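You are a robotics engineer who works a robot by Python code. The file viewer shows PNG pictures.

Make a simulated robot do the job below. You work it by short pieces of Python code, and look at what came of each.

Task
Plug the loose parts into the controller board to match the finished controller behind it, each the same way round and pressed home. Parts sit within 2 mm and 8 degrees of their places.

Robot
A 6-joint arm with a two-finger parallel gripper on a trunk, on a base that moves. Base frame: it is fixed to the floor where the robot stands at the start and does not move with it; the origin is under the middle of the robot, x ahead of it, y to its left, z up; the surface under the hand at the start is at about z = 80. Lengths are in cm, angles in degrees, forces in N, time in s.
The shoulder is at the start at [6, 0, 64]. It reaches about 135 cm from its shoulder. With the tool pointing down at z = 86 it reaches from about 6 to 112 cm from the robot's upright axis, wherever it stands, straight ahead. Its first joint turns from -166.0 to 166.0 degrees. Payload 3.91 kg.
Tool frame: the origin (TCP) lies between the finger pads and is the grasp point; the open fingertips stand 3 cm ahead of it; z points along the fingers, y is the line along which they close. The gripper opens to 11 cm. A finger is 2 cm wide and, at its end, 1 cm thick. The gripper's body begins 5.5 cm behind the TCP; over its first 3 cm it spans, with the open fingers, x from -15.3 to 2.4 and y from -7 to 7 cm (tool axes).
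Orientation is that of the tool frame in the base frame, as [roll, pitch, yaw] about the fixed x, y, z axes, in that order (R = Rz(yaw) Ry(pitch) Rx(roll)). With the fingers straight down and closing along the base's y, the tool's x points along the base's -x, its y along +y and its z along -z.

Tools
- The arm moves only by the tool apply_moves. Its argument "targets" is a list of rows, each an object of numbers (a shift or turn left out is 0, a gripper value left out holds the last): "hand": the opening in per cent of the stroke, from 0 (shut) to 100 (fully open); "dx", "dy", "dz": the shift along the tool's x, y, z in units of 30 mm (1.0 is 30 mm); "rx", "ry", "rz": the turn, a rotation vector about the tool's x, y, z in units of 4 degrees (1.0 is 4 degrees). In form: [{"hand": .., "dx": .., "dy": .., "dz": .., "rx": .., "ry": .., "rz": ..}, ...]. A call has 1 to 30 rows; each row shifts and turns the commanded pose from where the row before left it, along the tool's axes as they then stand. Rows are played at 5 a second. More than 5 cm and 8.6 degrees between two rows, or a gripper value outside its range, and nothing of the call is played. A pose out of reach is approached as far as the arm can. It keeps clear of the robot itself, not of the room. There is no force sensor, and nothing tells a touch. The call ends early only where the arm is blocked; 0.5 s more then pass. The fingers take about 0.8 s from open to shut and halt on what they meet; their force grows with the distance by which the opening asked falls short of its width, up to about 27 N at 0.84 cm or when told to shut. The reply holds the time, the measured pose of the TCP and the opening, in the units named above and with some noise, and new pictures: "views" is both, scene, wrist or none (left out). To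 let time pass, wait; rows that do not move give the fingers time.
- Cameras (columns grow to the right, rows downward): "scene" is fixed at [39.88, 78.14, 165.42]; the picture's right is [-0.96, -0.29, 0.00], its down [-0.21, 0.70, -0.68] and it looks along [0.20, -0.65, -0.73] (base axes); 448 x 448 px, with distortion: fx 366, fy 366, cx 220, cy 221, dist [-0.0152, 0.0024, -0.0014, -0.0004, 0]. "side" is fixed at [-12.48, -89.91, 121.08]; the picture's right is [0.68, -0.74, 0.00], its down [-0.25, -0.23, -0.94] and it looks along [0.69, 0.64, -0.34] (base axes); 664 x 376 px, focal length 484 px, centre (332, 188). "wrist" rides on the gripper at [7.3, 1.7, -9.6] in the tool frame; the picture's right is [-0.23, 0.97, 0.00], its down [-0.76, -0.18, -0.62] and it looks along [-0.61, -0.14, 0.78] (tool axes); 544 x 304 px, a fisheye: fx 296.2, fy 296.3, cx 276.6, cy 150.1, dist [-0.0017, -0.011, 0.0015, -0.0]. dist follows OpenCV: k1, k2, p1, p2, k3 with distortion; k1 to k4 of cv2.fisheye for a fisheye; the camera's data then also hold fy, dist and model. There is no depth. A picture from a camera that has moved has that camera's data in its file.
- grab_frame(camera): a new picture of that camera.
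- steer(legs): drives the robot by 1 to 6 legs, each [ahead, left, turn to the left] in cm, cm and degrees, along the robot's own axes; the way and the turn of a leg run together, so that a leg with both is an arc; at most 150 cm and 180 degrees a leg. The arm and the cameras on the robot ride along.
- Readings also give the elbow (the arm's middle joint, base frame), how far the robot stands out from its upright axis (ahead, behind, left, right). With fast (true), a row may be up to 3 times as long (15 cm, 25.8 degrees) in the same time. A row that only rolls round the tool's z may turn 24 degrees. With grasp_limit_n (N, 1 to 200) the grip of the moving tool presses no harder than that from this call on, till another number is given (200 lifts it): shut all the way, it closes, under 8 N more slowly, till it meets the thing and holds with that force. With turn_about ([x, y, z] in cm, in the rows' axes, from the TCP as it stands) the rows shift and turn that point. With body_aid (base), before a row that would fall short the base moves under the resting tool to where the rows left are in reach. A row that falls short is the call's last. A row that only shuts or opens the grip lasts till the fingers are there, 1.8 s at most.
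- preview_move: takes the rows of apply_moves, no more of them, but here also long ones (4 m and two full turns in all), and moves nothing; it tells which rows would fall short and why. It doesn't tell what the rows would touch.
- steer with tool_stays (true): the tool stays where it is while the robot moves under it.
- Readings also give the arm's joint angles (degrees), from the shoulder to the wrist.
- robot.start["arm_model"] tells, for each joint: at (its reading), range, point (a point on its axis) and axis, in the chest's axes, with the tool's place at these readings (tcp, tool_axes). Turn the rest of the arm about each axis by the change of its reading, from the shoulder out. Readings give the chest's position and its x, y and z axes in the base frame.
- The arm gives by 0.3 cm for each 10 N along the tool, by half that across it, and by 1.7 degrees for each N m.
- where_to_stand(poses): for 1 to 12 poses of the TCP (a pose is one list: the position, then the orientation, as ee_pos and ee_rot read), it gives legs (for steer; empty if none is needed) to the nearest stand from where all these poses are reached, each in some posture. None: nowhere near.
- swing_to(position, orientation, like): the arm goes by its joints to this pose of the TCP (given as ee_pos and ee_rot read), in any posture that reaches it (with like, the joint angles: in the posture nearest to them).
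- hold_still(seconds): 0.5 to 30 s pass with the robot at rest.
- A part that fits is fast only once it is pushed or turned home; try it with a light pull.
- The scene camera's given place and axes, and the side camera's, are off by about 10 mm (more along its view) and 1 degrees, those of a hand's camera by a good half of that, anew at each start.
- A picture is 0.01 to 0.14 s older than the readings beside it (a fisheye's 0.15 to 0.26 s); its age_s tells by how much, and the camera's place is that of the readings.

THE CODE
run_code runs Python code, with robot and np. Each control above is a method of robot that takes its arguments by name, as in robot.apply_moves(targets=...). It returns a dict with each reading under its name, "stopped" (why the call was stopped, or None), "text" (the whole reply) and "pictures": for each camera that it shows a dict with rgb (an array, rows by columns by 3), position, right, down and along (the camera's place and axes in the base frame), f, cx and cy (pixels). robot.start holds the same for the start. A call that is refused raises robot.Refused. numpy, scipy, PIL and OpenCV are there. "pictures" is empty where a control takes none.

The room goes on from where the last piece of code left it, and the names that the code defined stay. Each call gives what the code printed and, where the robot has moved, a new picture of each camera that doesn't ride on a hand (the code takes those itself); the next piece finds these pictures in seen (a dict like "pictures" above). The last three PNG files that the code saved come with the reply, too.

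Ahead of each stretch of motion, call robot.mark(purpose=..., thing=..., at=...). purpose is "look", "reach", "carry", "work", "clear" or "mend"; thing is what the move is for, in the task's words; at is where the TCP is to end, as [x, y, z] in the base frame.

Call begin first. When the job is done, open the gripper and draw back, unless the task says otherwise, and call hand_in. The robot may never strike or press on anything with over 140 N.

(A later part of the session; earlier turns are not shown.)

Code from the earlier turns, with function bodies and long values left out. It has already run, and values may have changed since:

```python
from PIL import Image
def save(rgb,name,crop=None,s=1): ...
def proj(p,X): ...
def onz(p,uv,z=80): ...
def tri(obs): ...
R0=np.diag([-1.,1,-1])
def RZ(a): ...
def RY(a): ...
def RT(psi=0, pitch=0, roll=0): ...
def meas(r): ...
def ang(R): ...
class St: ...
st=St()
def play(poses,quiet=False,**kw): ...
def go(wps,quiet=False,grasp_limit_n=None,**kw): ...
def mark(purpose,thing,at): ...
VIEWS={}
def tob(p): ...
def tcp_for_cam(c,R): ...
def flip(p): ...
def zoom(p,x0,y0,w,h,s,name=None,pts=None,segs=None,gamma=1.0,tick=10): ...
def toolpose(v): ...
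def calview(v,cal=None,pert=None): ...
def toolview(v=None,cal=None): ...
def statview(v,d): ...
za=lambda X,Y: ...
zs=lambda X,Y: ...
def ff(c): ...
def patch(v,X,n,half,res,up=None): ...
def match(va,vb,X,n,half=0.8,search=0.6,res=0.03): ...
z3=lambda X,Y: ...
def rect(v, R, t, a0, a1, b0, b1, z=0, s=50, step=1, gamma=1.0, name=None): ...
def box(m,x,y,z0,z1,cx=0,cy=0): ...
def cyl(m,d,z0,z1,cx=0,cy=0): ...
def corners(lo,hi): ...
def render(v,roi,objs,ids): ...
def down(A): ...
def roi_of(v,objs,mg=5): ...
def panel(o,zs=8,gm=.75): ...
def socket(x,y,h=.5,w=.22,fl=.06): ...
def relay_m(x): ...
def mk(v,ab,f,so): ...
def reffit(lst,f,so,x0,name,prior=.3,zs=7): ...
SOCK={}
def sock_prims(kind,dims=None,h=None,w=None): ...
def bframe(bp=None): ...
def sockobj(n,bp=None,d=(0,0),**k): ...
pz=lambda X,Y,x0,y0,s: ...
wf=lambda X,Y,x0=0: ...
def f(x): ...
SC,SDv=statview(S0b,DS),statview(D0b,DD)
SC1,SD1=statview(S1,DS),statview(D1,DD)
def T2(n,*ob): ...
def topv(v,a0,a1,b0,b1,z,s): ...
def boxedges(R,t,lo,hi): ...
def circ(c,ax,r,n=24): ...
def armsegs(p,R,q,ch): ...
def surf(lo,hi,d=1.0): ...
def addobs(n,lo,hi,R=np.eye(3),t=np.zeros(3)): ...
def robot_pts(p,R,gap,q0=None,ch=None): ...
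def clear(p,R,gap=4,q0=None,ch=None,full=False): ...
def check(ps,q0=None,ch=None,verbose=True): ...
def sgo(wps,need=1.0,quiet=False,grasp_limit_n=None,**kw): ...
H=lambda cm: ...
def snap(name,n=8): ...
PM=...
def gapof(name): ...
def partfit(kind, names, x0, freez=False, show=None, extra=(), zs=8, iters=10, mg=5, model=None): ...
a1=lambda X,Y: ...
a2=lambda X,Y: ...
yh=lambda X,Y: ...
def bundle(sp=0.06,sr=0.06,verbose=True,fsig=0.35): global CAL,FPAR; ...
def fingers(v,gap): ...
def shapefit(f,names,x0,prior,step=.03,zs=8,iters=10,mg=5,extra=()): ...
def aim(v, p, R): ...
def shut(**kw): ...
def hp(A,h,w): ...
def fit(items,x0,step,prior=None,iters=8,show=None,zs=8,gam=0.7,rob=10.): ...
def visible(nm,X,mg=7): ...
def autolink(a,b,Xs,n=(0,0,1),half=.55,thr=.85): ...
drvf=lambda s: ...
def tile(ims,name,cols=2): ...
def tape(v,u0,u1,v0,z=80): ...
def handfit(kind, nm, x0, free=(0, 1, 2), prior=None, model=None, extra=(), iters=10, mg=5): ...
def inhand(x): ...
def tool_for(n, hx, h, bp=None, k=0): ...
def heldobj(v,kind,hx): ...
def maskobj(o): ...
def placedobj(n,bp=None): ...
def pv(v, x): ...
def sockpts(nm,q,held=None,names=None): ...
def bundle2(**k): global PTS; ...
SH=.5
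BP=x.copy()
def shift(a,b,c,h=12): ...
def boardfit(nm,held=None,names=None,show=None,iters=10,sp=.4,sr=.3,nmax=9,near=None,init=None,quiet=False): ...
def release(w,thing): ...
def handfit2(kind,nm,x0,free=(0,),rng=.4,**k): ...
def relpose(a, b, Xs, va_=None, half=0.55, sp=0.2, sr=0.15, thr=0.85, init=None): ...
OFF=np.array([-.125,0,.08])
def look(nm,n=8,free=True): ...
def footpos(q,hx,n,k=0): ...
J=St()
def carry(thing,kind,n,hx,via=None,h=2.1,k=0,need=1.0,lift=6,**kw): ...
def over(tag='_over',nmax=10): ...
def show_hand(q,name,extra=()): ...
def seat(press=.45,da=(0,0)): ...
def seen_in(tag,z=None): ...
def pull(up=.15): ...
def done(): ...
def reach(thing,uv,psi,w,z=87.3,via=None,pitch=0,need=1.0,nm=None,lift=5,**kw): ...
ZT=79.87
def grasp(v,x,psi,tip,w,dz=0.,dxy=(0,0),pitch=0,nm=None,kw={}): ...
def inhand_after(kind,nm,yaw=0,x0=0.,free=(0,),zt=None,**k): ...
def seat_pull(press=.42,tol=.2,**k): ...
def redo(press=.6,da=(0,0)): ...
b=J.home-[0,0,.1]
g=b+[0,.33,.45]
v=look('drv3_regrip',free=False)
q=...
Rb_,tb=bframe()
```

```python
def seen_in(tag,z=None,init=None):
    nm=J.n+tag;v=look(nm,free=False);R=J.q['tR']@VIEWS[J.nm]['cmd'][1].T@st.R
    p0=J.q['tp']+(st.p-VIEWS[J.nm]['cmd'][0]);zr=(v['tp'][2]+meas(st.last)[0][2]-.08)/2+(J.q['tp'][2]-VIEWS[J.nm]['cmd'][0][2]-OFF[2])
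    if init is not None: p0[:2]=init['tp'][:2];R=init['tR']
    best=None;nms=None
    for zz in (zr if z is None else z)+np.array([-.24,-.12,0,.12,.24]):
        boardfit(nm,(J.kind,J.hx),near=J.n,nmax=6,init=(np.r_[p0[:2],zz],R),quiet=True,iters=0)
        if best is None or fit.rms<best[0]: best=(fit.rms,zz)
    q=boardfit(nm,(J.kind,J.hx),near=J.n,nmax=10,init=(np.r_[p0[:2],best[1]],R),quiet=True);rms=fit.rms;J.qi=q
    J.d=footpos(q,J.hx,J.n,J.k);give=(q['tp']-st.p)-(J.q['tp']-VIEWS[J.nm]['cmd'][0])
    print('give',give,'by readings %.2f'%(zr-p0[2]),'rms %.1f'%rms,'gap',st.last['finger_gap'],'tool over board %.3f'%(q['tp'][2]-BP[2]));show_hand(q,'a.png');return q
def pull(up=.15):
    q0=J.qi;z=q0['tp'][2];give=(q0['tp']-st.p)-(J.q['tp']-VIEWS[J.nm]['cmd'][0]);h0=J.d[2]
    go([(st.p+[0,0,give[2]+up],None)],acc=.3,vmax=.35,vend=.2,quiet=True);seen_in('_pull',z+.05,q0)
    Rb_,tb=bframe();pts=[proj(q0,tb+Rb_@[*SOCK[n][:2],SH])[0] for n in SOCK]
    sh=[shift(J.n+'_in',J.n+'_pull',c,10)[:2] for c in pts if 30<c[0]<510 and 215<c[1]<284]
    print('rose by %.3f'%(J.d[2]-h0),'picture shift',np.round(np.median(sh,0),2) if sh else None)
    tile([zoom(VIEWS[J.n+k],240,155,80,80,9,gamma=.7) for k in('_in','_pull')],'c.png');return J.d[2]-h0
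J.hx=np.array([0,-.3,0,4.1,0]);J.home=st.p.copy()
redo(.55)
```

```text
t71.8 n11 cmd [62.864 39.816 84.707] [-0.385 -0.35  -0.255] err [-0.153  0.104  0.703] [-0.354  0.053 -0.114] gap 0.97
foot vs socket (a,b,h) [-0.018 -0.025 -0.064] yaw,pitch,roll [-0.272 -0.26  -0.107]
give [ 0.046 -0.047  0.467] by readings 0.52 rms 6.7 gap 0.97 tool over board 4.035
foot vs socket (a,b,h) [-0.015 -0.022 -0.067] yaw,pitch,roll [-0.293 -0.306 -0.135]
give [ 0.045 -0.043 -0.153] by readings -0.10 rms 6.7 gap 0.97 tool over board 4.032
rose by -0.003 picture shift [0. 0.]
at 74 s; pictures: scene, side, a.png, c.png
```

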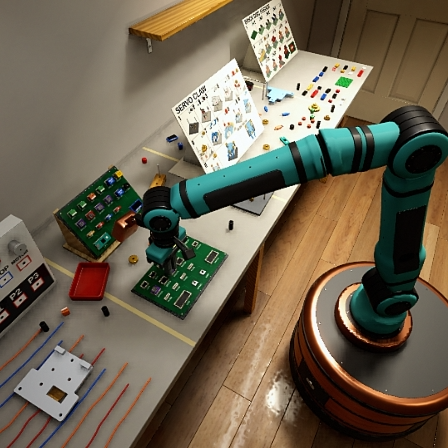

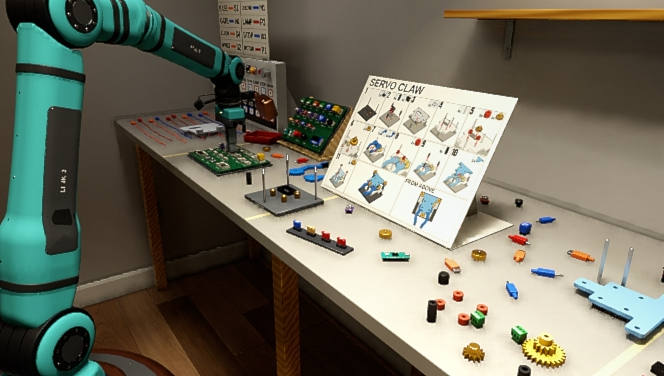

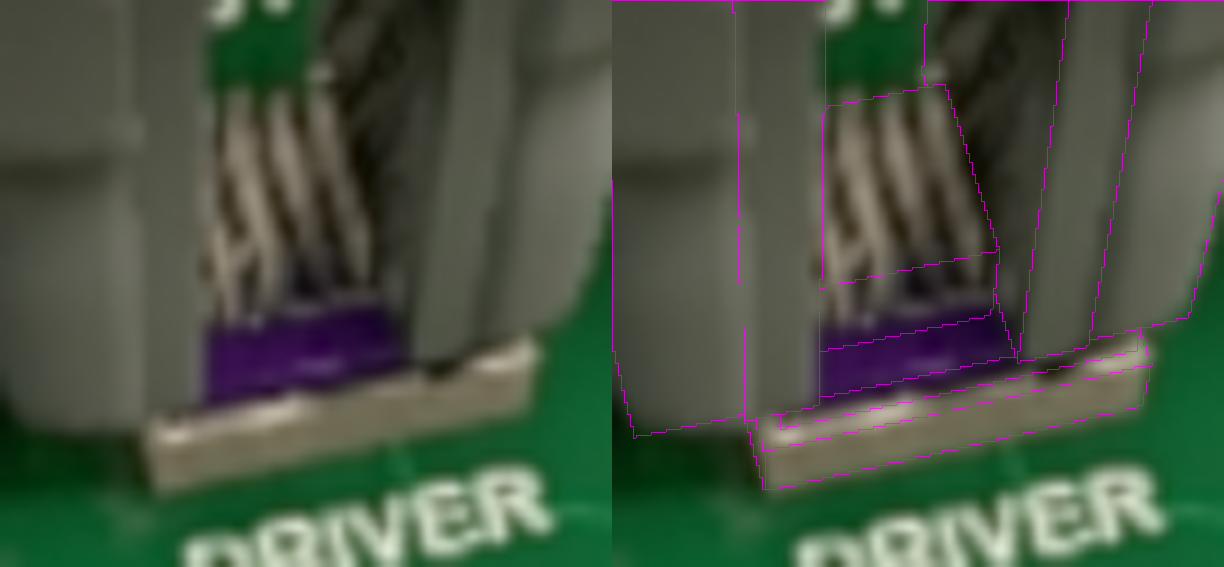

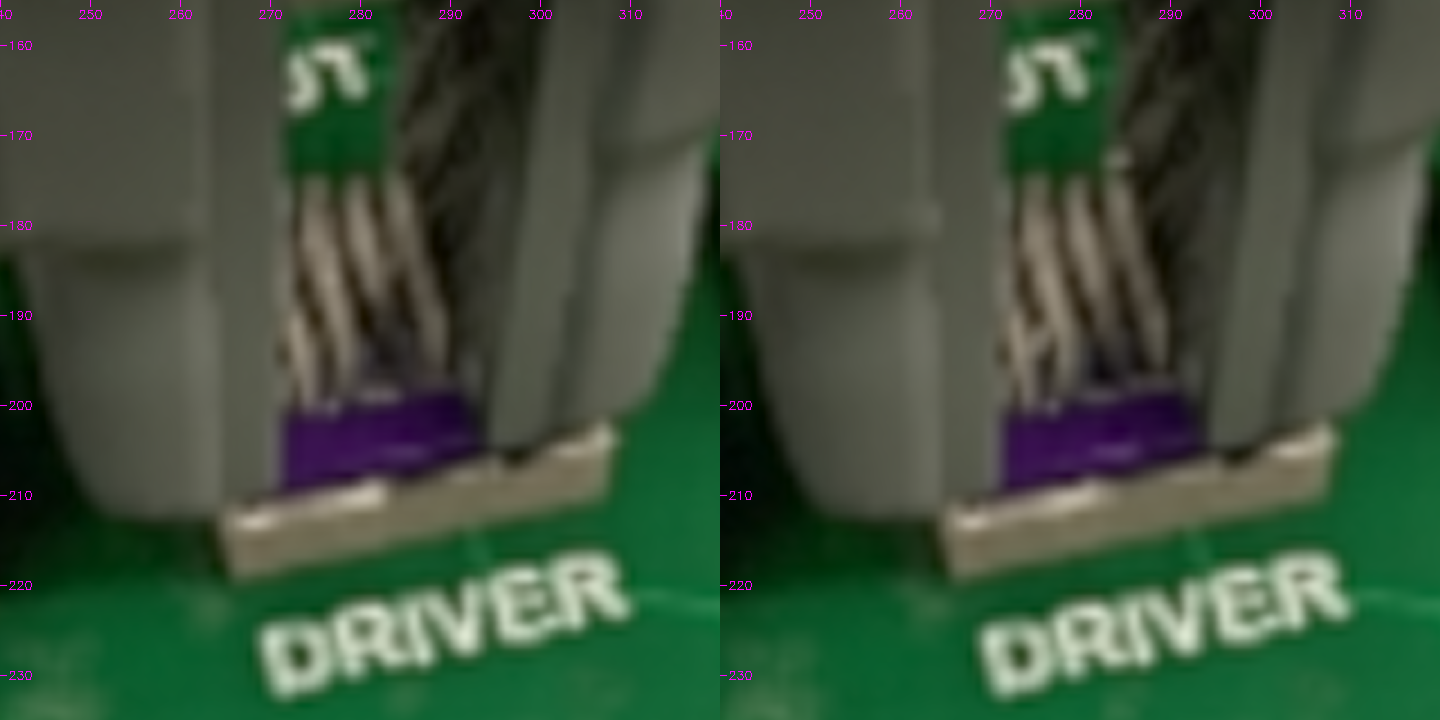

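```python
PM['term']=[box('body',1.28,1.62,.62,1.87),box('strip',.29,1.48,1.87,1.88,-.39,0),box('plug',.95,1.42,0,.62)]+[cyl('screw',.36,1.87,1.88,.13,y) for y in(-.52,0,.52)]
vh=calview(VIEWS['y_hover']);X=onz(vh,(48.5,95.5),ZT+1.87)[0];print(X)
X,e=tri([(vh,(52,101)),(SC,(65,311))]);print(X,e)
P_=[]
for th in(160,175):
    xo=partfit('term',['y_hover'],[79.7,63.0,th,79.7],zs=10);P_+=panel(fit.out[0],10)
tile(P_+[zoom(SC,52,298,26,26,14,gamma=.8),rect(SC,np.eye(3),np.zeros(3),77,83,60,66,z=ZT+1.87,s=60)],'a.png',cols=4)
for psi,pitch in[(-10,0),(80,0),(-100,0),(170,-12),(170,0),(-10,35)]:
    R=RT(psi,pitch);p=np.array([79.6,63,ZT+.95])-R@[0,0,3];print(psi,pitch,clear(p,R,3)[0::3],clear(p+[0,0,4],R,3)[0])
```

```text
[79.38 63.09 81.74]
[79.68  62.963 80.687] [array([-0.4,  0.2]), array([ 0.2, -0.1])]
term [ 79.521  62.998 152.19   79.7  ] sd [0.015 0.012 1.042] rms 4.5
term [ 79.529  62.995 152.557  79.7  ] sd [0.015 0.011 1.151] rms 4.5
-10 0 ([(-2.9, 'brown', 'panel'), (0.4, 'finger', 'tray'), (0.4, 'wrist', 'motor')], np.float64(32.46952332984392)) [(-2.9, 'brown', 'panel'), (-1.3, 'brown', 'motor'), (2.3, 'neck', 'motor')]
80 0 ([(0.4, 'wrist', 'motor'), (1.4, 'finger', 'tray'), (2.2, 'rail', 'panel')], np.float64(32.46691836101199)) [(0.7, 'brown', 'motor'), (0.7, 'teal', 'motor'), (2.2, 'rail', 'panel')]
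-100 0 ([(0.4, 'wrist', 'motor'), (1.4, 'finger', 'tray'), (2.2, 'rail', 'panel')], np.float64(32.130047428959244)) [(0.7, 'cam', 'motor'), (0.7, 'teal', 'motor'), (2.2, 'rail', 'panel')]
170 -12 ([(0.5, 'finger', 'tray'), (0.6, 'cam', 'motor'), (1.8, 'cam', 'panel')], np.float64(42.84519042765878)) [(-0.8, 'cam', 'motor'), (1.8, 'cam', 'panel'), (2.7, 'finger', 'tray')]
170 0 ([(-0.9, 'cam', 'panel'), (0.4, 'finger', 'tray'), (0.4, 'wrist', 'motor')], np.float64(32.470991500077304)) [(-1.2, 'cam', 'motor'), (-0.9, 'cam', 'panel'), (2.3, 'neck', 'motor')]
-10 35 ([(-0.3, 'brown', 'motor'), (0.5, 'brown', 'panel'), (0.6, 'finger', 'tray')], np.float64(58.42934536333979)) [(-1.4, 'brown', 'motor'), (0.5, 'brown', 'panel'), (2.5, 'finger', 'tray')]
at 74 s; pictures: a.png
```

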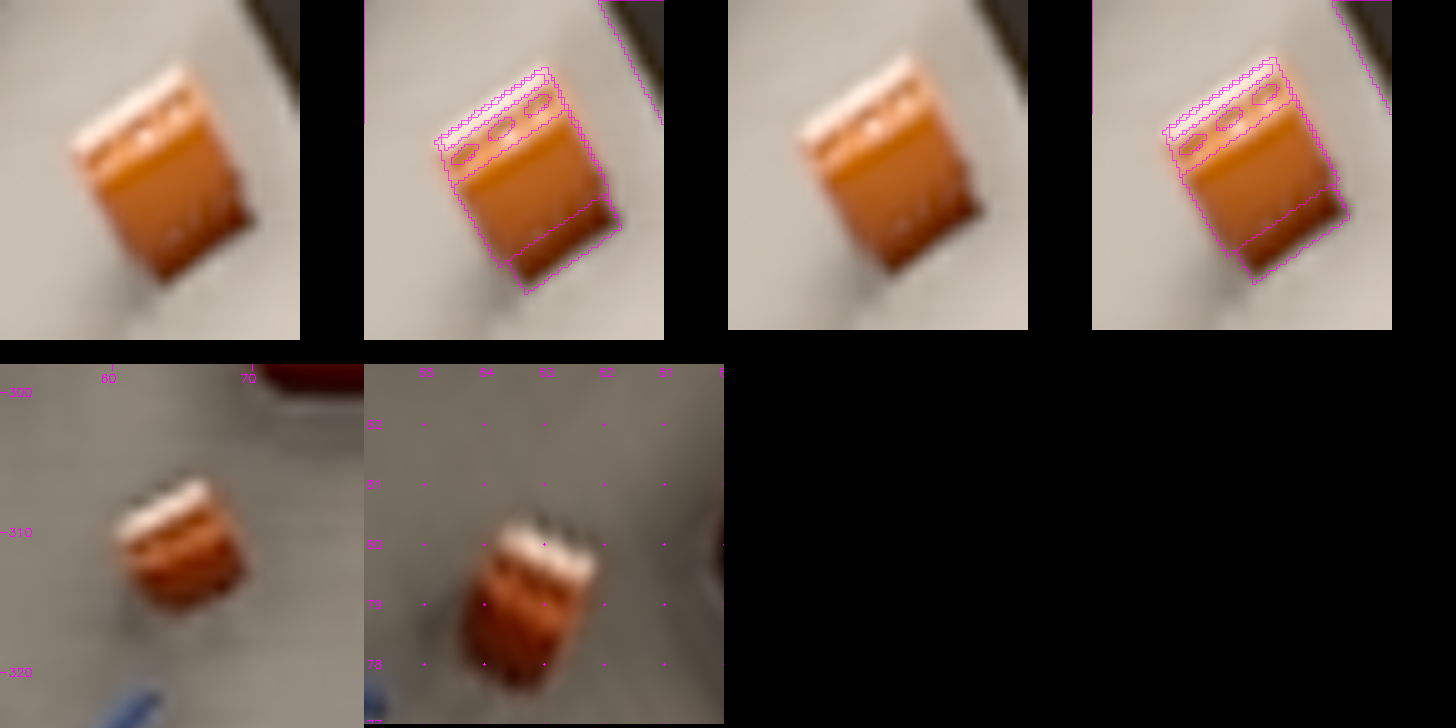

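```python
addobs('tray',(-4.0,-5.3,80),(4.0,5.3,82.3),RZ(30),(80.5,53.0,0))
for psi,pitch in[(152.4,-8),(152.4,-12),(152.4,-16),(-117.6,0),(-117.6,-10),(-117.6,-16)]:
    R=RT(psi,pitch);p=np.array([79.53,63,ZT+.95])-R@[0,0,3];print(psi,pitch,clear(p,R,2.8)[0],'|',clear(p-3.5*R[:,2],R,3)[0])
X=np.array([[-4,-5.3],[4,-5.3],[4,5.3],[-4,5.3],[-4,-5.3]])@RZ(30)[:2,:2].T+[80.5,53]
zoom(SC,40,245,90,90,9,'a.png',segs=[proj(SC,np.c_[X,np.full(5,82.3)]),proj(SC,np.c_[X,np.full(5,80)])]);
```

```text
152.4 -8 [(1.2, 'cam', 'motor'), (1.7, 'finger', 'tray'), (1.8, 'cam', 'panel')] | [(0.5, 'cam', 'motor'), (2.2, 'cam', 'panel'), (2.9, 'finger', 'pin7')]
152.4 -12 [(0.8, 'cam', 'motor'), (1.7, 'finger', 'tray'), (2.0, 'finger', 'pin7')] | [(0.7, 'cam', 'motor'), (2.8, 'finger', 'pin7'), (3.1, 'finger', 'tray')]
152.4 -16 [(1.6, 'cam', 'motor'), (1.7, 'finger', 'tray'), (2.0, 'brown', 'plate')] | [(1.6, 'cam', 'motor'), (2.7, 'finger', 'pin7'), (3.3, 'finger', 'tray')]
-117.6 0 [(0.5, 'wrist', 'motor'), (1.1, 'cam', 'panel'), (1.3, 'finger', 'tray')] | [(-1.2, 'cam', 'motor'), (1.1, 'cam', 'panel'), (1.2, 'teal', 'motor')]
-117.6 -10 [(0.8, 'cam', 'motor'), (0.9, 'finger', 'tray'), (2.1, 'cam', 'panel')] | [(-0.3, 'cam', 'motor'), (1.3, 'teal', 'motor'), (2.0, 'finger', 'tray')]
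-117.6 -16 [(0.5, 'cam', 'motor'), (0.6, 'finger', 'tray'), (2.8, 'cam', 'panel')] | [(0.5, 'cam', 'motor'), (1.8, 'finger', 'tray'), (2.6, 'teal', 'motor')]
at 74 s; pictures: a.png
```

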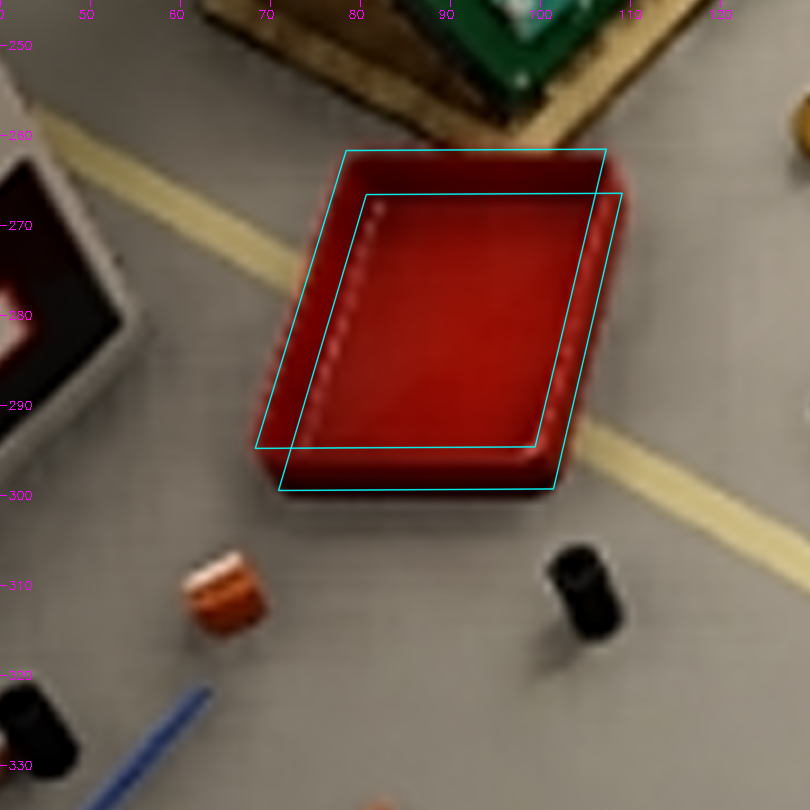

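```python
addobs('motor',(85.4,60.4,99.3),(88.3,100,103.2))
for pitch in(-7,-9,-11,-14):
    R=RT(152.4,pitch);p=np.array([79.53,63,ZT+1.1])-R@[0,0,3]
    R2=RT(0,pitch);p2=np.array([66.45,39.55,81.25+1.1])-R2@[0,0,3]
    print(pitch,clear(p,R,2.8)[0][:2],'|',clear(p-3.3*R[:,2],R,3)[0][:2],'|',clear(p2,R2,1.6)[0][:2])
```

```text
-7 [(1.6, 'cam', 'motor'), (1.6, 'cam', 'panel')] | [(0.8, 'cam', 'motor'), (2.0, 'cam', 'panel')] | [(2.4, 'brown', 'model'), (5.4, 'brown', 'modelstand')]
-9 [(1.7, 'cam', 'motor'), (1.7, 'finger', 'tray')] | [(0.9, 'cam', 'motor'), (2.5, 'cam', 'panel')] | [(1.8, 'brown', 'model'), (5.1, 'brown', 'modelstand')]
-11 [(1.6, 'cam', 'motor'), (1.7, 'finger', 'tray')] | [(0.8, 'cam', 'motor'), (2.8, 'finger', 'pin7')] | [(1.3, 'brown', 'model'), (4.8, 'brown', 'modelstand')]
-14 [(1.5, 'cam', 'motor'), (1.7, 'finger', 'tray')] | [(1.3, 'cam', 'motor'), (2.7, 'finger', 'pin7')] | [(0.6, 'brown', 'model'), (4.3, 'brown', 'modelstand')]
at 74 s; pictures: none, as the robot has not moved
```

```python
done()
R=RT(152.4,-9);tg=np.array([78.3,63.3,ZT+3.5])-R@[0,0,3]-OFF
wps=[(st.p+[0,0,5],None),((66,55,91),RT(100,-5),H(3)),(tg+[-3,-.5,1.6],RT(150,-9)),(tg,R)]
mark('reach','orange terminal',(79.2,63.2,84))
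sgo(wps,need=1.2,blend=4,vend=.8,wmax=8.4)
v=look('o_hover');save(v['rgb'],'a.png',None,3)
xo=partfit('term',['o_hover'],[79.53,63,152.4,ZT]);tile(panel(fit.out[0],10),'b.png')
```

```text
rows 24 nearest [(1.1, 'cam', 'motor', 23), (2.6, 'finger', 'pin7', 23), (2.7, 'finger', 'tray', 23)] joint margin 33 ik 0.00
Traceback (most recent call last):
  File "code59", line 6, in <module>
    sgo(wps,need=1.2,blend=4,vend=.8,wmax=8.4)
    ~~~^^^^^^^^^^^^^^^^^^^^^^^^^^^^^^^^^^^^^^^
  File "code23", line 45, in sgo
    assert d>=need and jm>2 and e<.05,'path too close'
           ^^^^^^^^^^^^^^^^^^^^^^^^^^
AssertionError: path too close
at 74 s; pictures: scene, side
```

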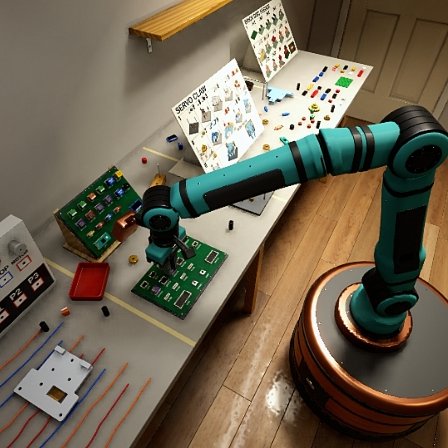

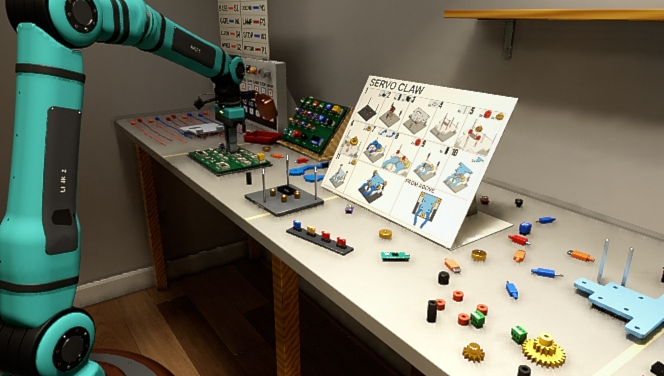

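```python
tg=np.array([78.0,63.1,ZT+3.2])-R@[0,0,3]-OFF
wps=[(st.p+[0,0,5],None),((66,55,91),RT(100,-5),H(3)),(tg+[-3,-.5,1.6],RT(150,-9)),(tg,R)]
mark('reach','orange terminal',(79.2,63.2,84))
sgo(wps,need=1.2,blend=4,vend=.8,wmax=8.4)
v=look('o_hover');save(v['rgb'],'a.png',None,3)
xo=partfit('term',['o_hover'],[79.53,63,152.4,ZT]);tile(panel(fit.out[0],10),'b.png')
```

```text
rows 24 nearest [(1.5, 'cam', 'motor', 23), (2.6, 'finger', 'pin6', 19), (2.6, 'finger', 'tray', 23)] joint margin 33 ik 0.00
t79.4 n24 cmd [77.709 63.317 85.953] [152.4  -9.    0. ] err [-0.14   0.249  0.187] [-0.128  0.18  -0.231] gap 2.98
term [ 79.611  62.97  153.192  79.87 ] sd [0.007 0.009 0.679] rms 7.1
at 80 s; pictures: scene, side, a.png, b.png
```

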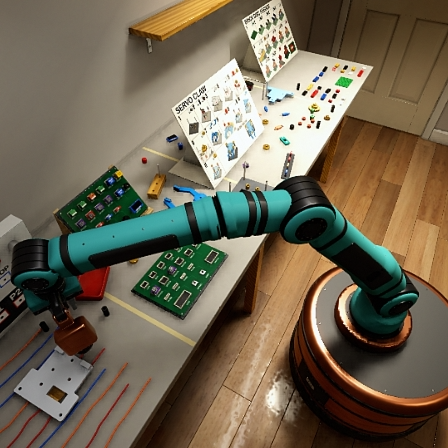

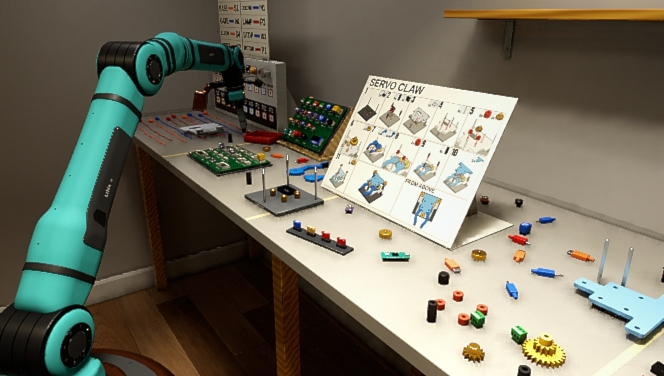

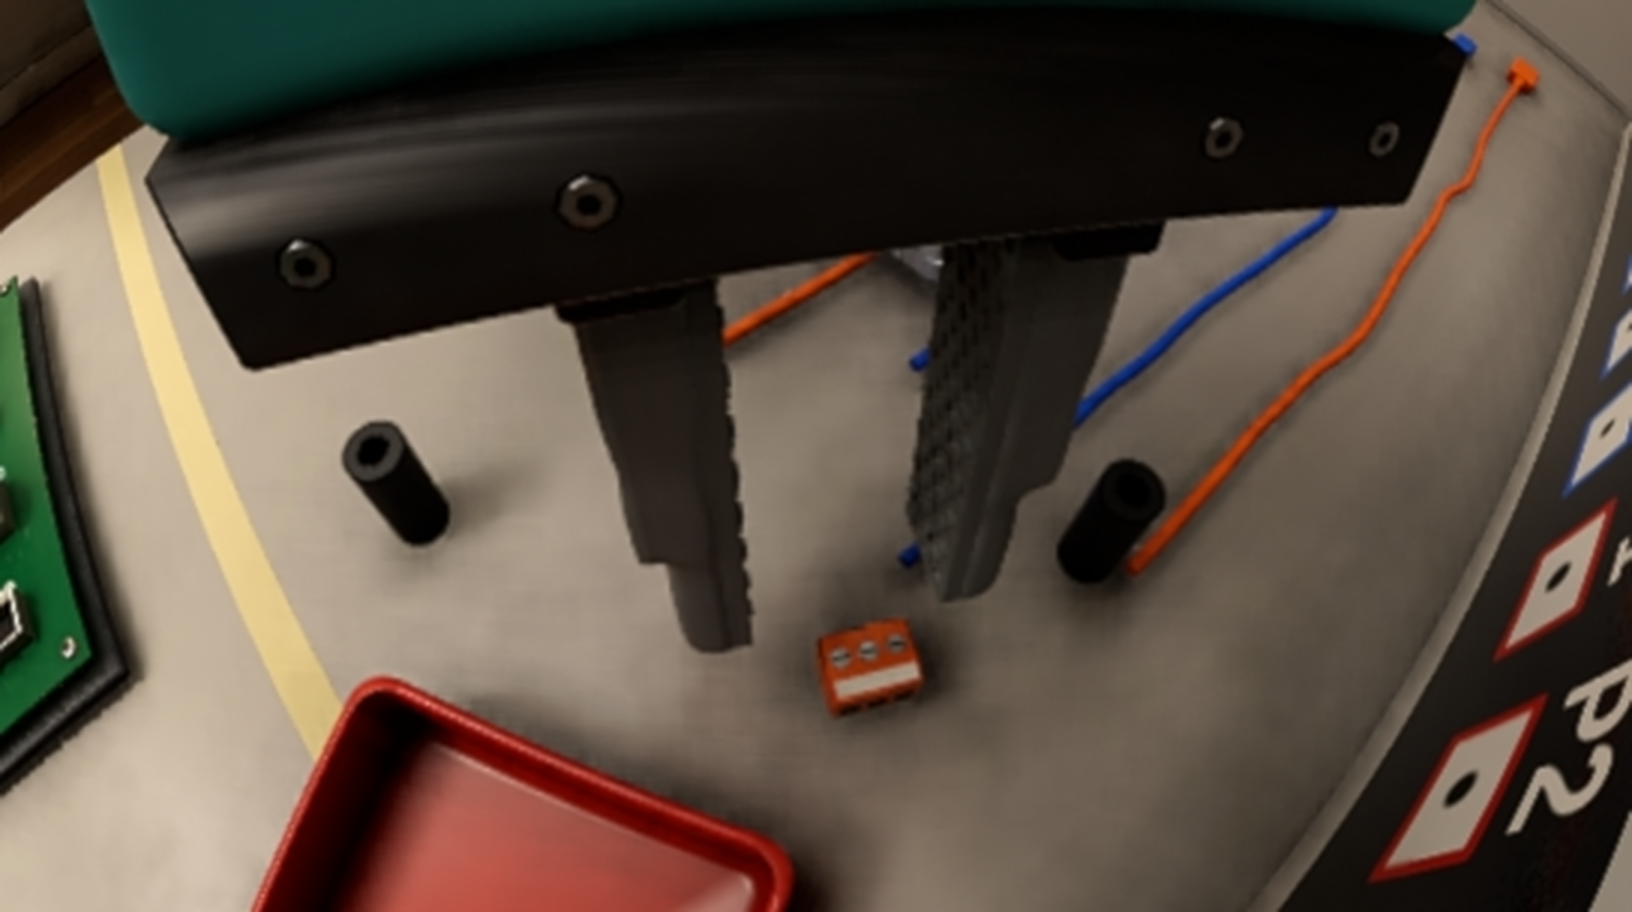

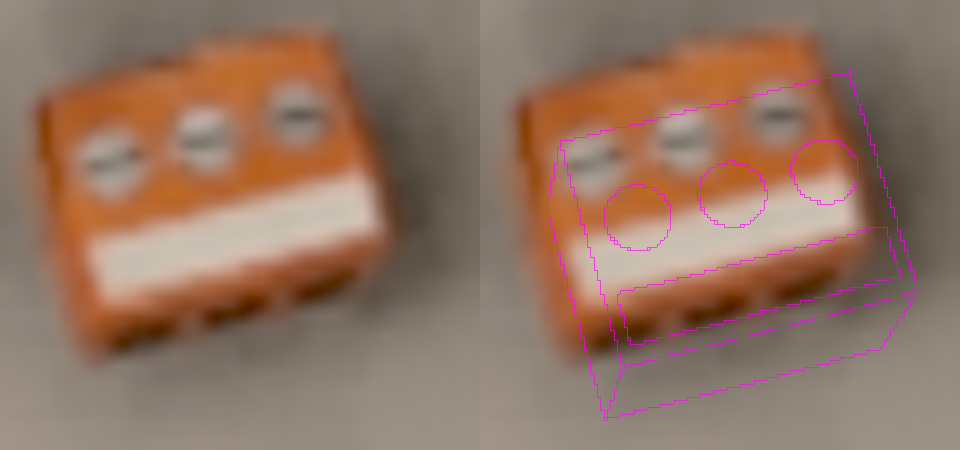

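```python
def coarse(kind,nm,x0,rng=.6,stp=.12,yaws=(0,),model=None,extra=()):
    v=calview(VIEWS[nm]);hd=fingers(v,gapof(nm));pr=model or PM[kind]
    fn=lambda x:(v,[(RZ(x[2]),np.array([x[0],x[1],x0[3]]),pr,'p'),hd]+list(extra))
    roi=roi_of(v,fn(x0)[1][:1],int(rng*20+4));best=None
    for dy in yaws:
      for a in np.arange(-rng,rng+.01,stp):
        for b in np.arange(-rng,rng+.01,stp):
            x=np.array([x0[0]+a,x0[1]+b,x0[2]+dy]);fit([(fn,roi)],x,.03,iters=0,rob=25)
            if best is None or fit.rms<best[0]: best=(fit.rms,x)
    return np.r_[best[1],x0[3]]
def locate(kind,nm,x0,**k):
    x=partfit(kind,[nm],coarse(kind,nm,np.array(x0,float),**k),extra=k.get('extra',()),model=k.get('model'));tile(panel(fit.out[0],10),'b.png');return x
xo=locate('term','o_hover',[79.53,63,152.4,ZT])
x,p=shapefit(lambda s:[box('body',s[0],s[1],.62,s[2]),box('strip',.29,1.48,s[2],s[2]+.01,s[3],0),box('plug',.95,1.42,0,.62)]+[cyl('screw',.36,s[2],s[2]+.01,s[4],y) for y in(-.52,0,.52)],['o_hover'],np.r_[xo[:3],1.28,1.62,1.87,-.39,.13],[.03,.03,.15,.05,.05])
tile(p,'c.png')
```

```text
term [ 79.25   62.986 153.959  79.87 ] sd [0.004 0.005 0.361] rms 4.9
[ 79.248  62.996 153.861   1.26    1.609   1.819  -0.388   0.166] sd [0.007 0.009 0.338 0.012 0.014 0.029 0.008 0.01 ] rms 4.7
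at 80 s; pictures: b.png, c.png
```

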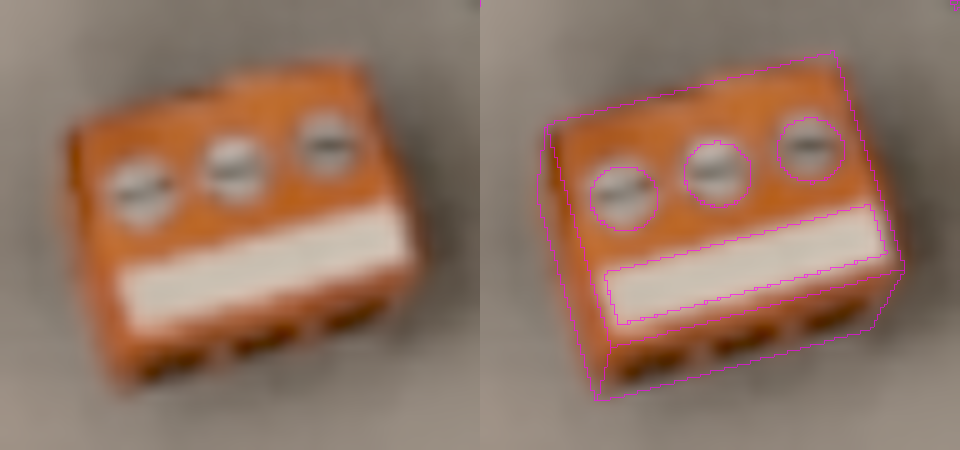

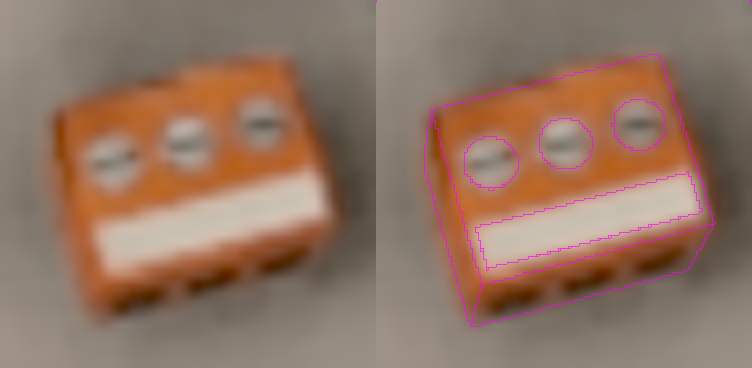

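```python
PM['term']=[box('body',1.27,1.61,.62,1.87),box('strip',.3,1.5,1.87,1.88,-.39,0),box('plug',.95,1.42,0,.62)]+[cyl('screw',.36,1.87,1.88,.16,y) for y in(-.52,0,.52)]
def inhand_after(kind,nm,yaw=0,y0=0.,x0=0.,zt=None,rng=.4,freeyaw=False,model=None):
    # the part still stands on the bench: slide it along the pads and fit
    v=calview(VIEWS[nm]);zt=ZT if zt is None else zt;tp,tR=v['tp'],v['tR'];pitch=ang(VIEWS[nm]['cmd'][1])[1];hd=fingers(v,gapof(nm));pr=model or PM[kind]
    Rh=R0@RY(pitch);fw=Rh[:,0];up=Rh[:,2];tip=np.array([0,y0,3.]);base=tip-up*((tp+tR@tip)[2]-zt)
    def hxof(y): t=base+fw*y[0];return np.array([-t[0],t[1],yaw+(y[1] if freeyaw else 0),t[2],pitch])
    def fn(y): R,t=inhand(hxof(y));return v,[(tR@R,tp+tR@t,pr,'p'),hd]
    n=2 if freeyaw else 1;roi=roi_of(v,fn([x0,0])[1][:1],int(rng*20+3));best=None
    for d in x0+np.arange(-rng,rng+.01,.06):
        fit([(fn,roi)],[d,0][:n],.03,iters=0,rob=25)
        if best is None or fit.rms<best[0]: best=(fit.rms,d)
    y=fit([(fn,roi_of(v,fn([best[1],0])[1][:1],5))],[best[1],0][:n],[.03,1.2][:n],prior=[.3,20][:n],iters=8)
    hx=hxof(y);print('in hand',hx,'slide',y,'tips over foot %.2f'%((tp+tR@tip)[2]-zt),'rms %.1f'%fit.rms,'gap',gapof(nm));tile(panel(fit.out[0],10),'c.png');return hx
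Rg=RT(153.9,-9);pg=np.array([79.25,62.99,ZT+1.0])-Rg@[0,0,3]
check([(pg+[0,0,1.3],Rg,H(2.8)),(pg,Rg,H(2.8))])
v=grasp(v,xo,153.9,1.0,2.8,pitch=-9,nm='o_grip')
hx=inhand_after('term','o_grip')
```

```text
rows 2 nearest [(1.0, 'cam', 'motor', 0), (1.8, 'finger', 'tray', 0), (2.1, 'finger', 'pin7', 1)] joint margin 36 ik 0.00
t81.6 n1 cmd [78.998 63.139 83.742] [154.105  -9.18    0.11 ] err [-0.142  0.097  0.218] [-0.021 -0.013 -0.089] gap 1.6
in hand [ 0.12   0.     0.     3.981 -9.18 ] slide [-0.038] tips over foot 0.99 rms 4.9 gap 1.6
at 82 s; pictures: scene, side, c.png
```

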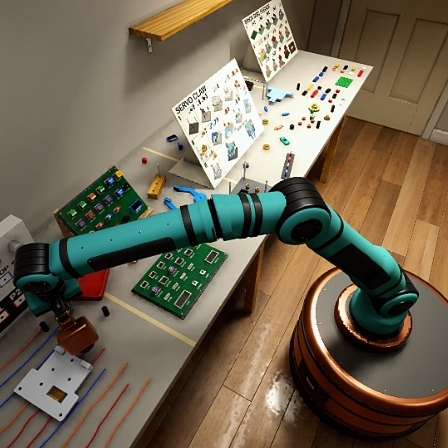

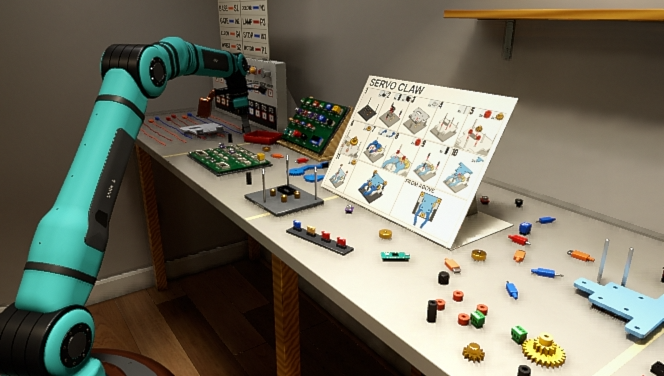

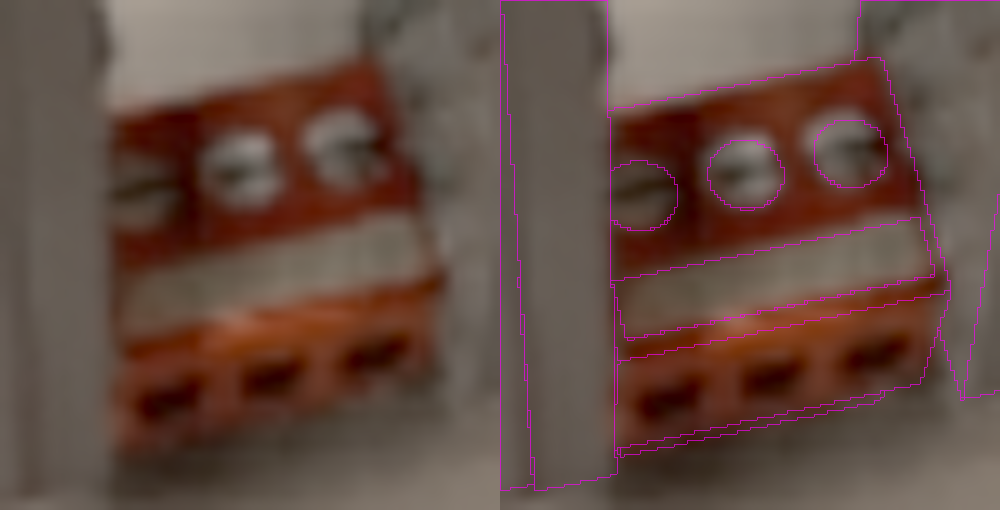

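```python
via=[(st.p+[-.6,0,1.5],None),(st.p+[-4.5,-.5,5],RT(148,-9)),((66,55,91.5),RT(95,-9))]
q=carry('orange terminal','term','out3',hx,via=via,wmax=8.4)
```

```text
rows 24 nearest [(1.2, 'cam', 'motor', 0), (2.5, 'cam', 'panel', 0), (2.7, 'finger', 'tray', 0)] joint margin 28 ik 0.00
t87.5 n24 cmd [67.089 39.551 87.216] [-0.149 -9.18   0.   ] err [-0.072  0.069  0.134] [0.    0.22  0.149] gap 1.6
board 10 [ 0.093 -0.008 -0.001  0.023  0.316  0.056] sd [0.003 0.002 0.002 0.018 0.024 0.009] rms 6.1
gap 1.6 seen-cmd [0.001 0.063 0.096]
foot vs socket (a,b,h) [0.092 0.059 2.121] yaw,pitch,roll [ 0.298  0.489 -0.025]
at 88 s; pictures: scene, side, b.png, a.png
```

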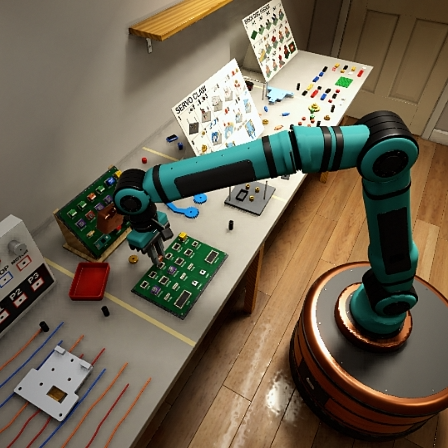

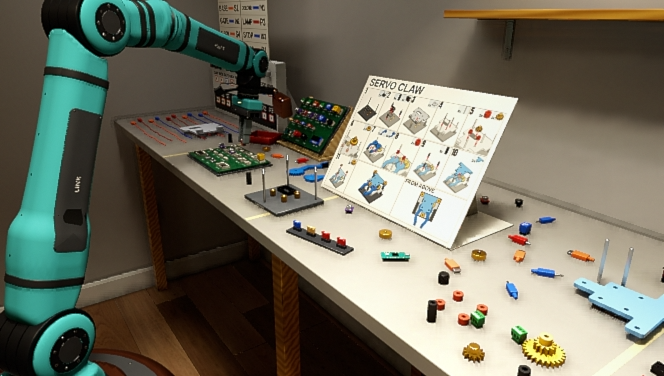

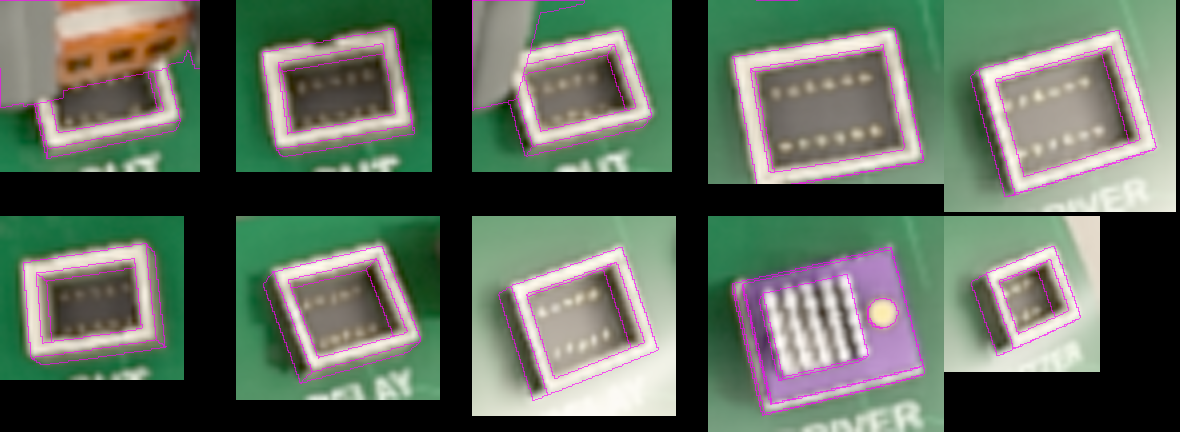

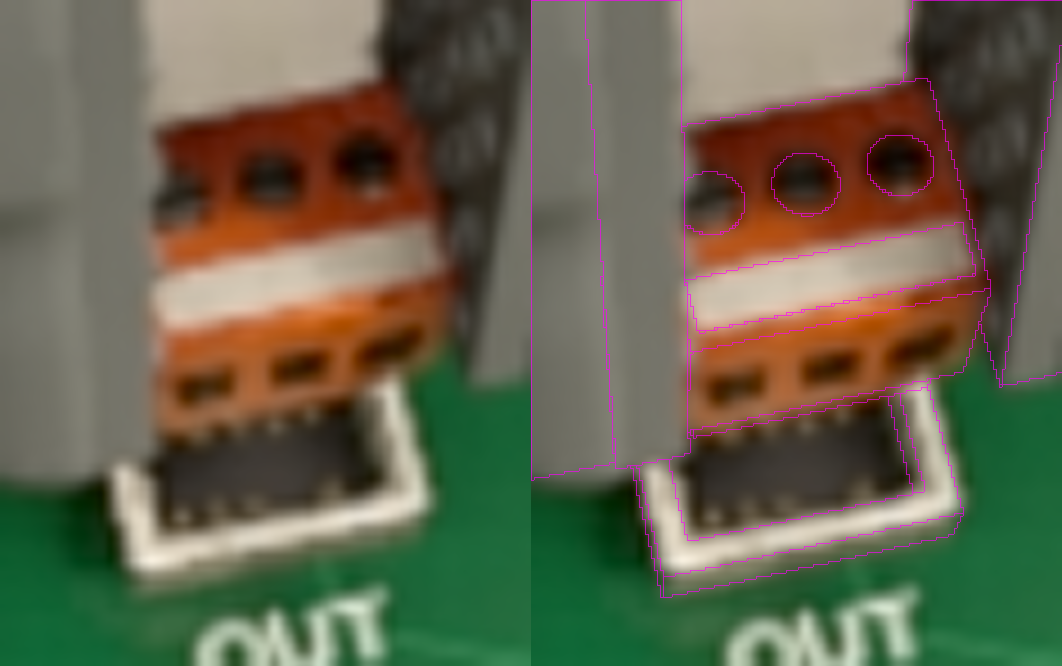

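```python
seat_pull(.5)
```

```text
t89.9 n8 cmd [66.963 39.487 84.63 ] [-0.446 -8.691 -0.027] err [-0.079  0.134  0.58 ] [0.271 0.207 0.001] gap 1.6
foot vs socket (a,b,h) [-0.052 -0.009 -0.004] yaw,pitch,roll [-0.176  0.149  0.091]
give [-0.041 -0.017  0.465] by readings 0.43 rms 6.7 gap 1.6 tool over board 3.944
foot vs socket (a,b,h) [-0.055 -0.011  0.002] yaw,pitch,roll [-0.196  0.168  0.018]
give [-0.044 -0.014 -0.144] by readings -0.19 rms 6.6 gap 1.6 tool over board 3.950
rose by 0.006 picture shift [0. 0.]
at 92 s; pictures: scene, side, a.png, c.png
```

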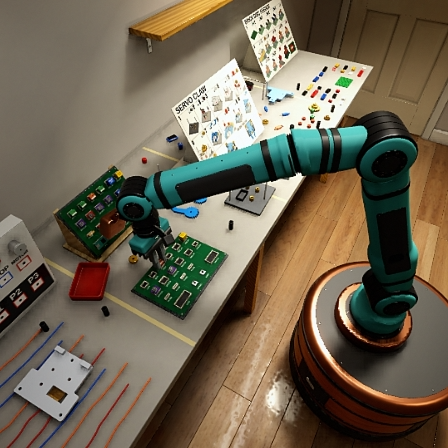

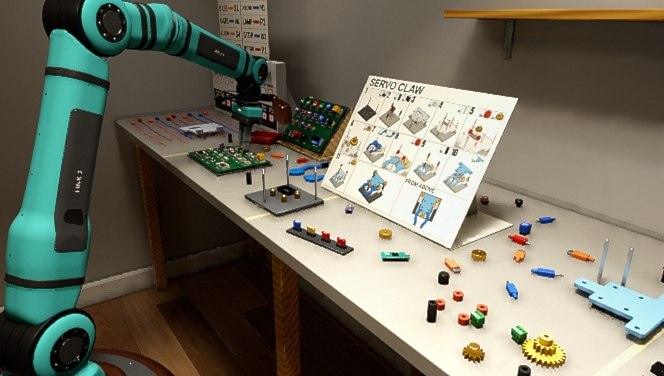

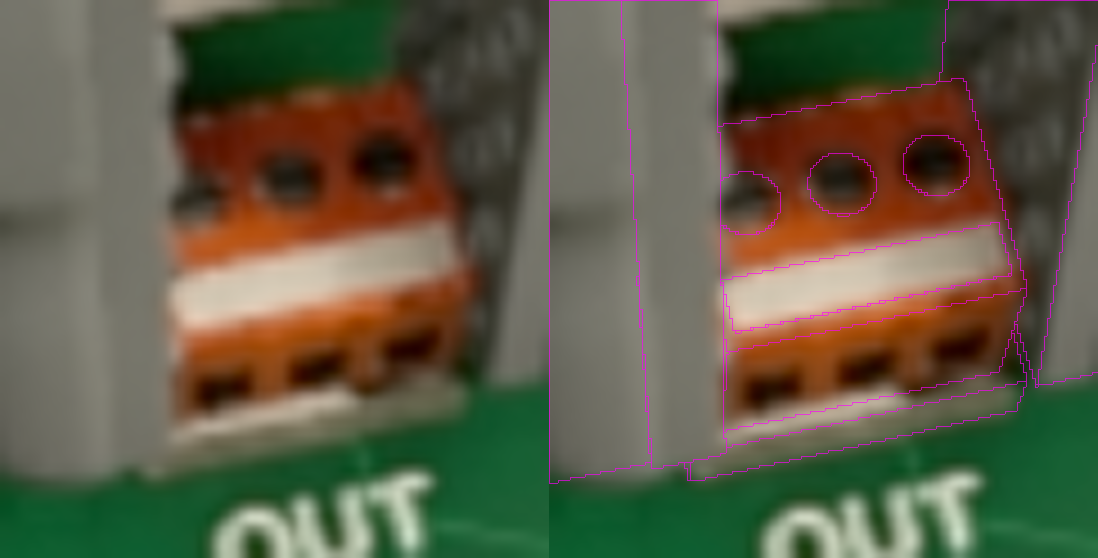

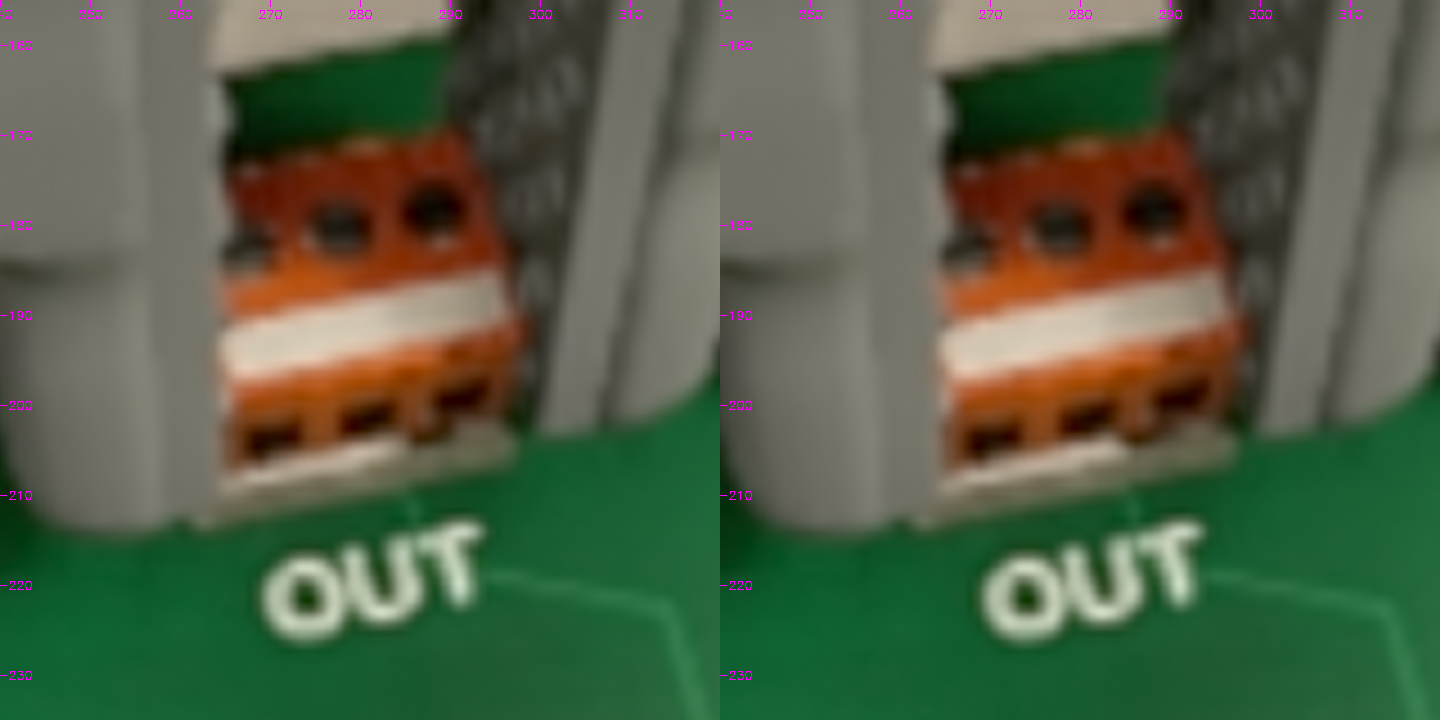

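```python
vs=calview(VIEWS['start'])
def topv(v,a0,a1,b0,b1,z,s,step=1): return rect(v,np.eye(3),np.zeros(3),a0,a1,b0,b1,z=z,s=s,step=step,gamma=1.3)
Image.fromarray(topv(vs,47,64,-41,-12,ZT+1.6,62)).save('a.png')
Image.fromarray(topv(vs,49,64,-69,-43,ZT+1.8,65)).save('b.png')
tile([zoom(SDv,335,195,30,26,16),zoom(SC,232,152,30,26,16),zoom(SC1,232,152,30,26,16),zoom(calview(VIEWS['A']),496,88,30,26,16),zoom(SDv,463,305,30,26,16),zoom(SDv,504,321,30,26,16),zoom(SDv,510,214,30,26,16),zoom(SDv,380,244,34,26,14)],'c.png',cols=4)
```

```text
at 92 s; pictures: a.png, b.png, c.png
```

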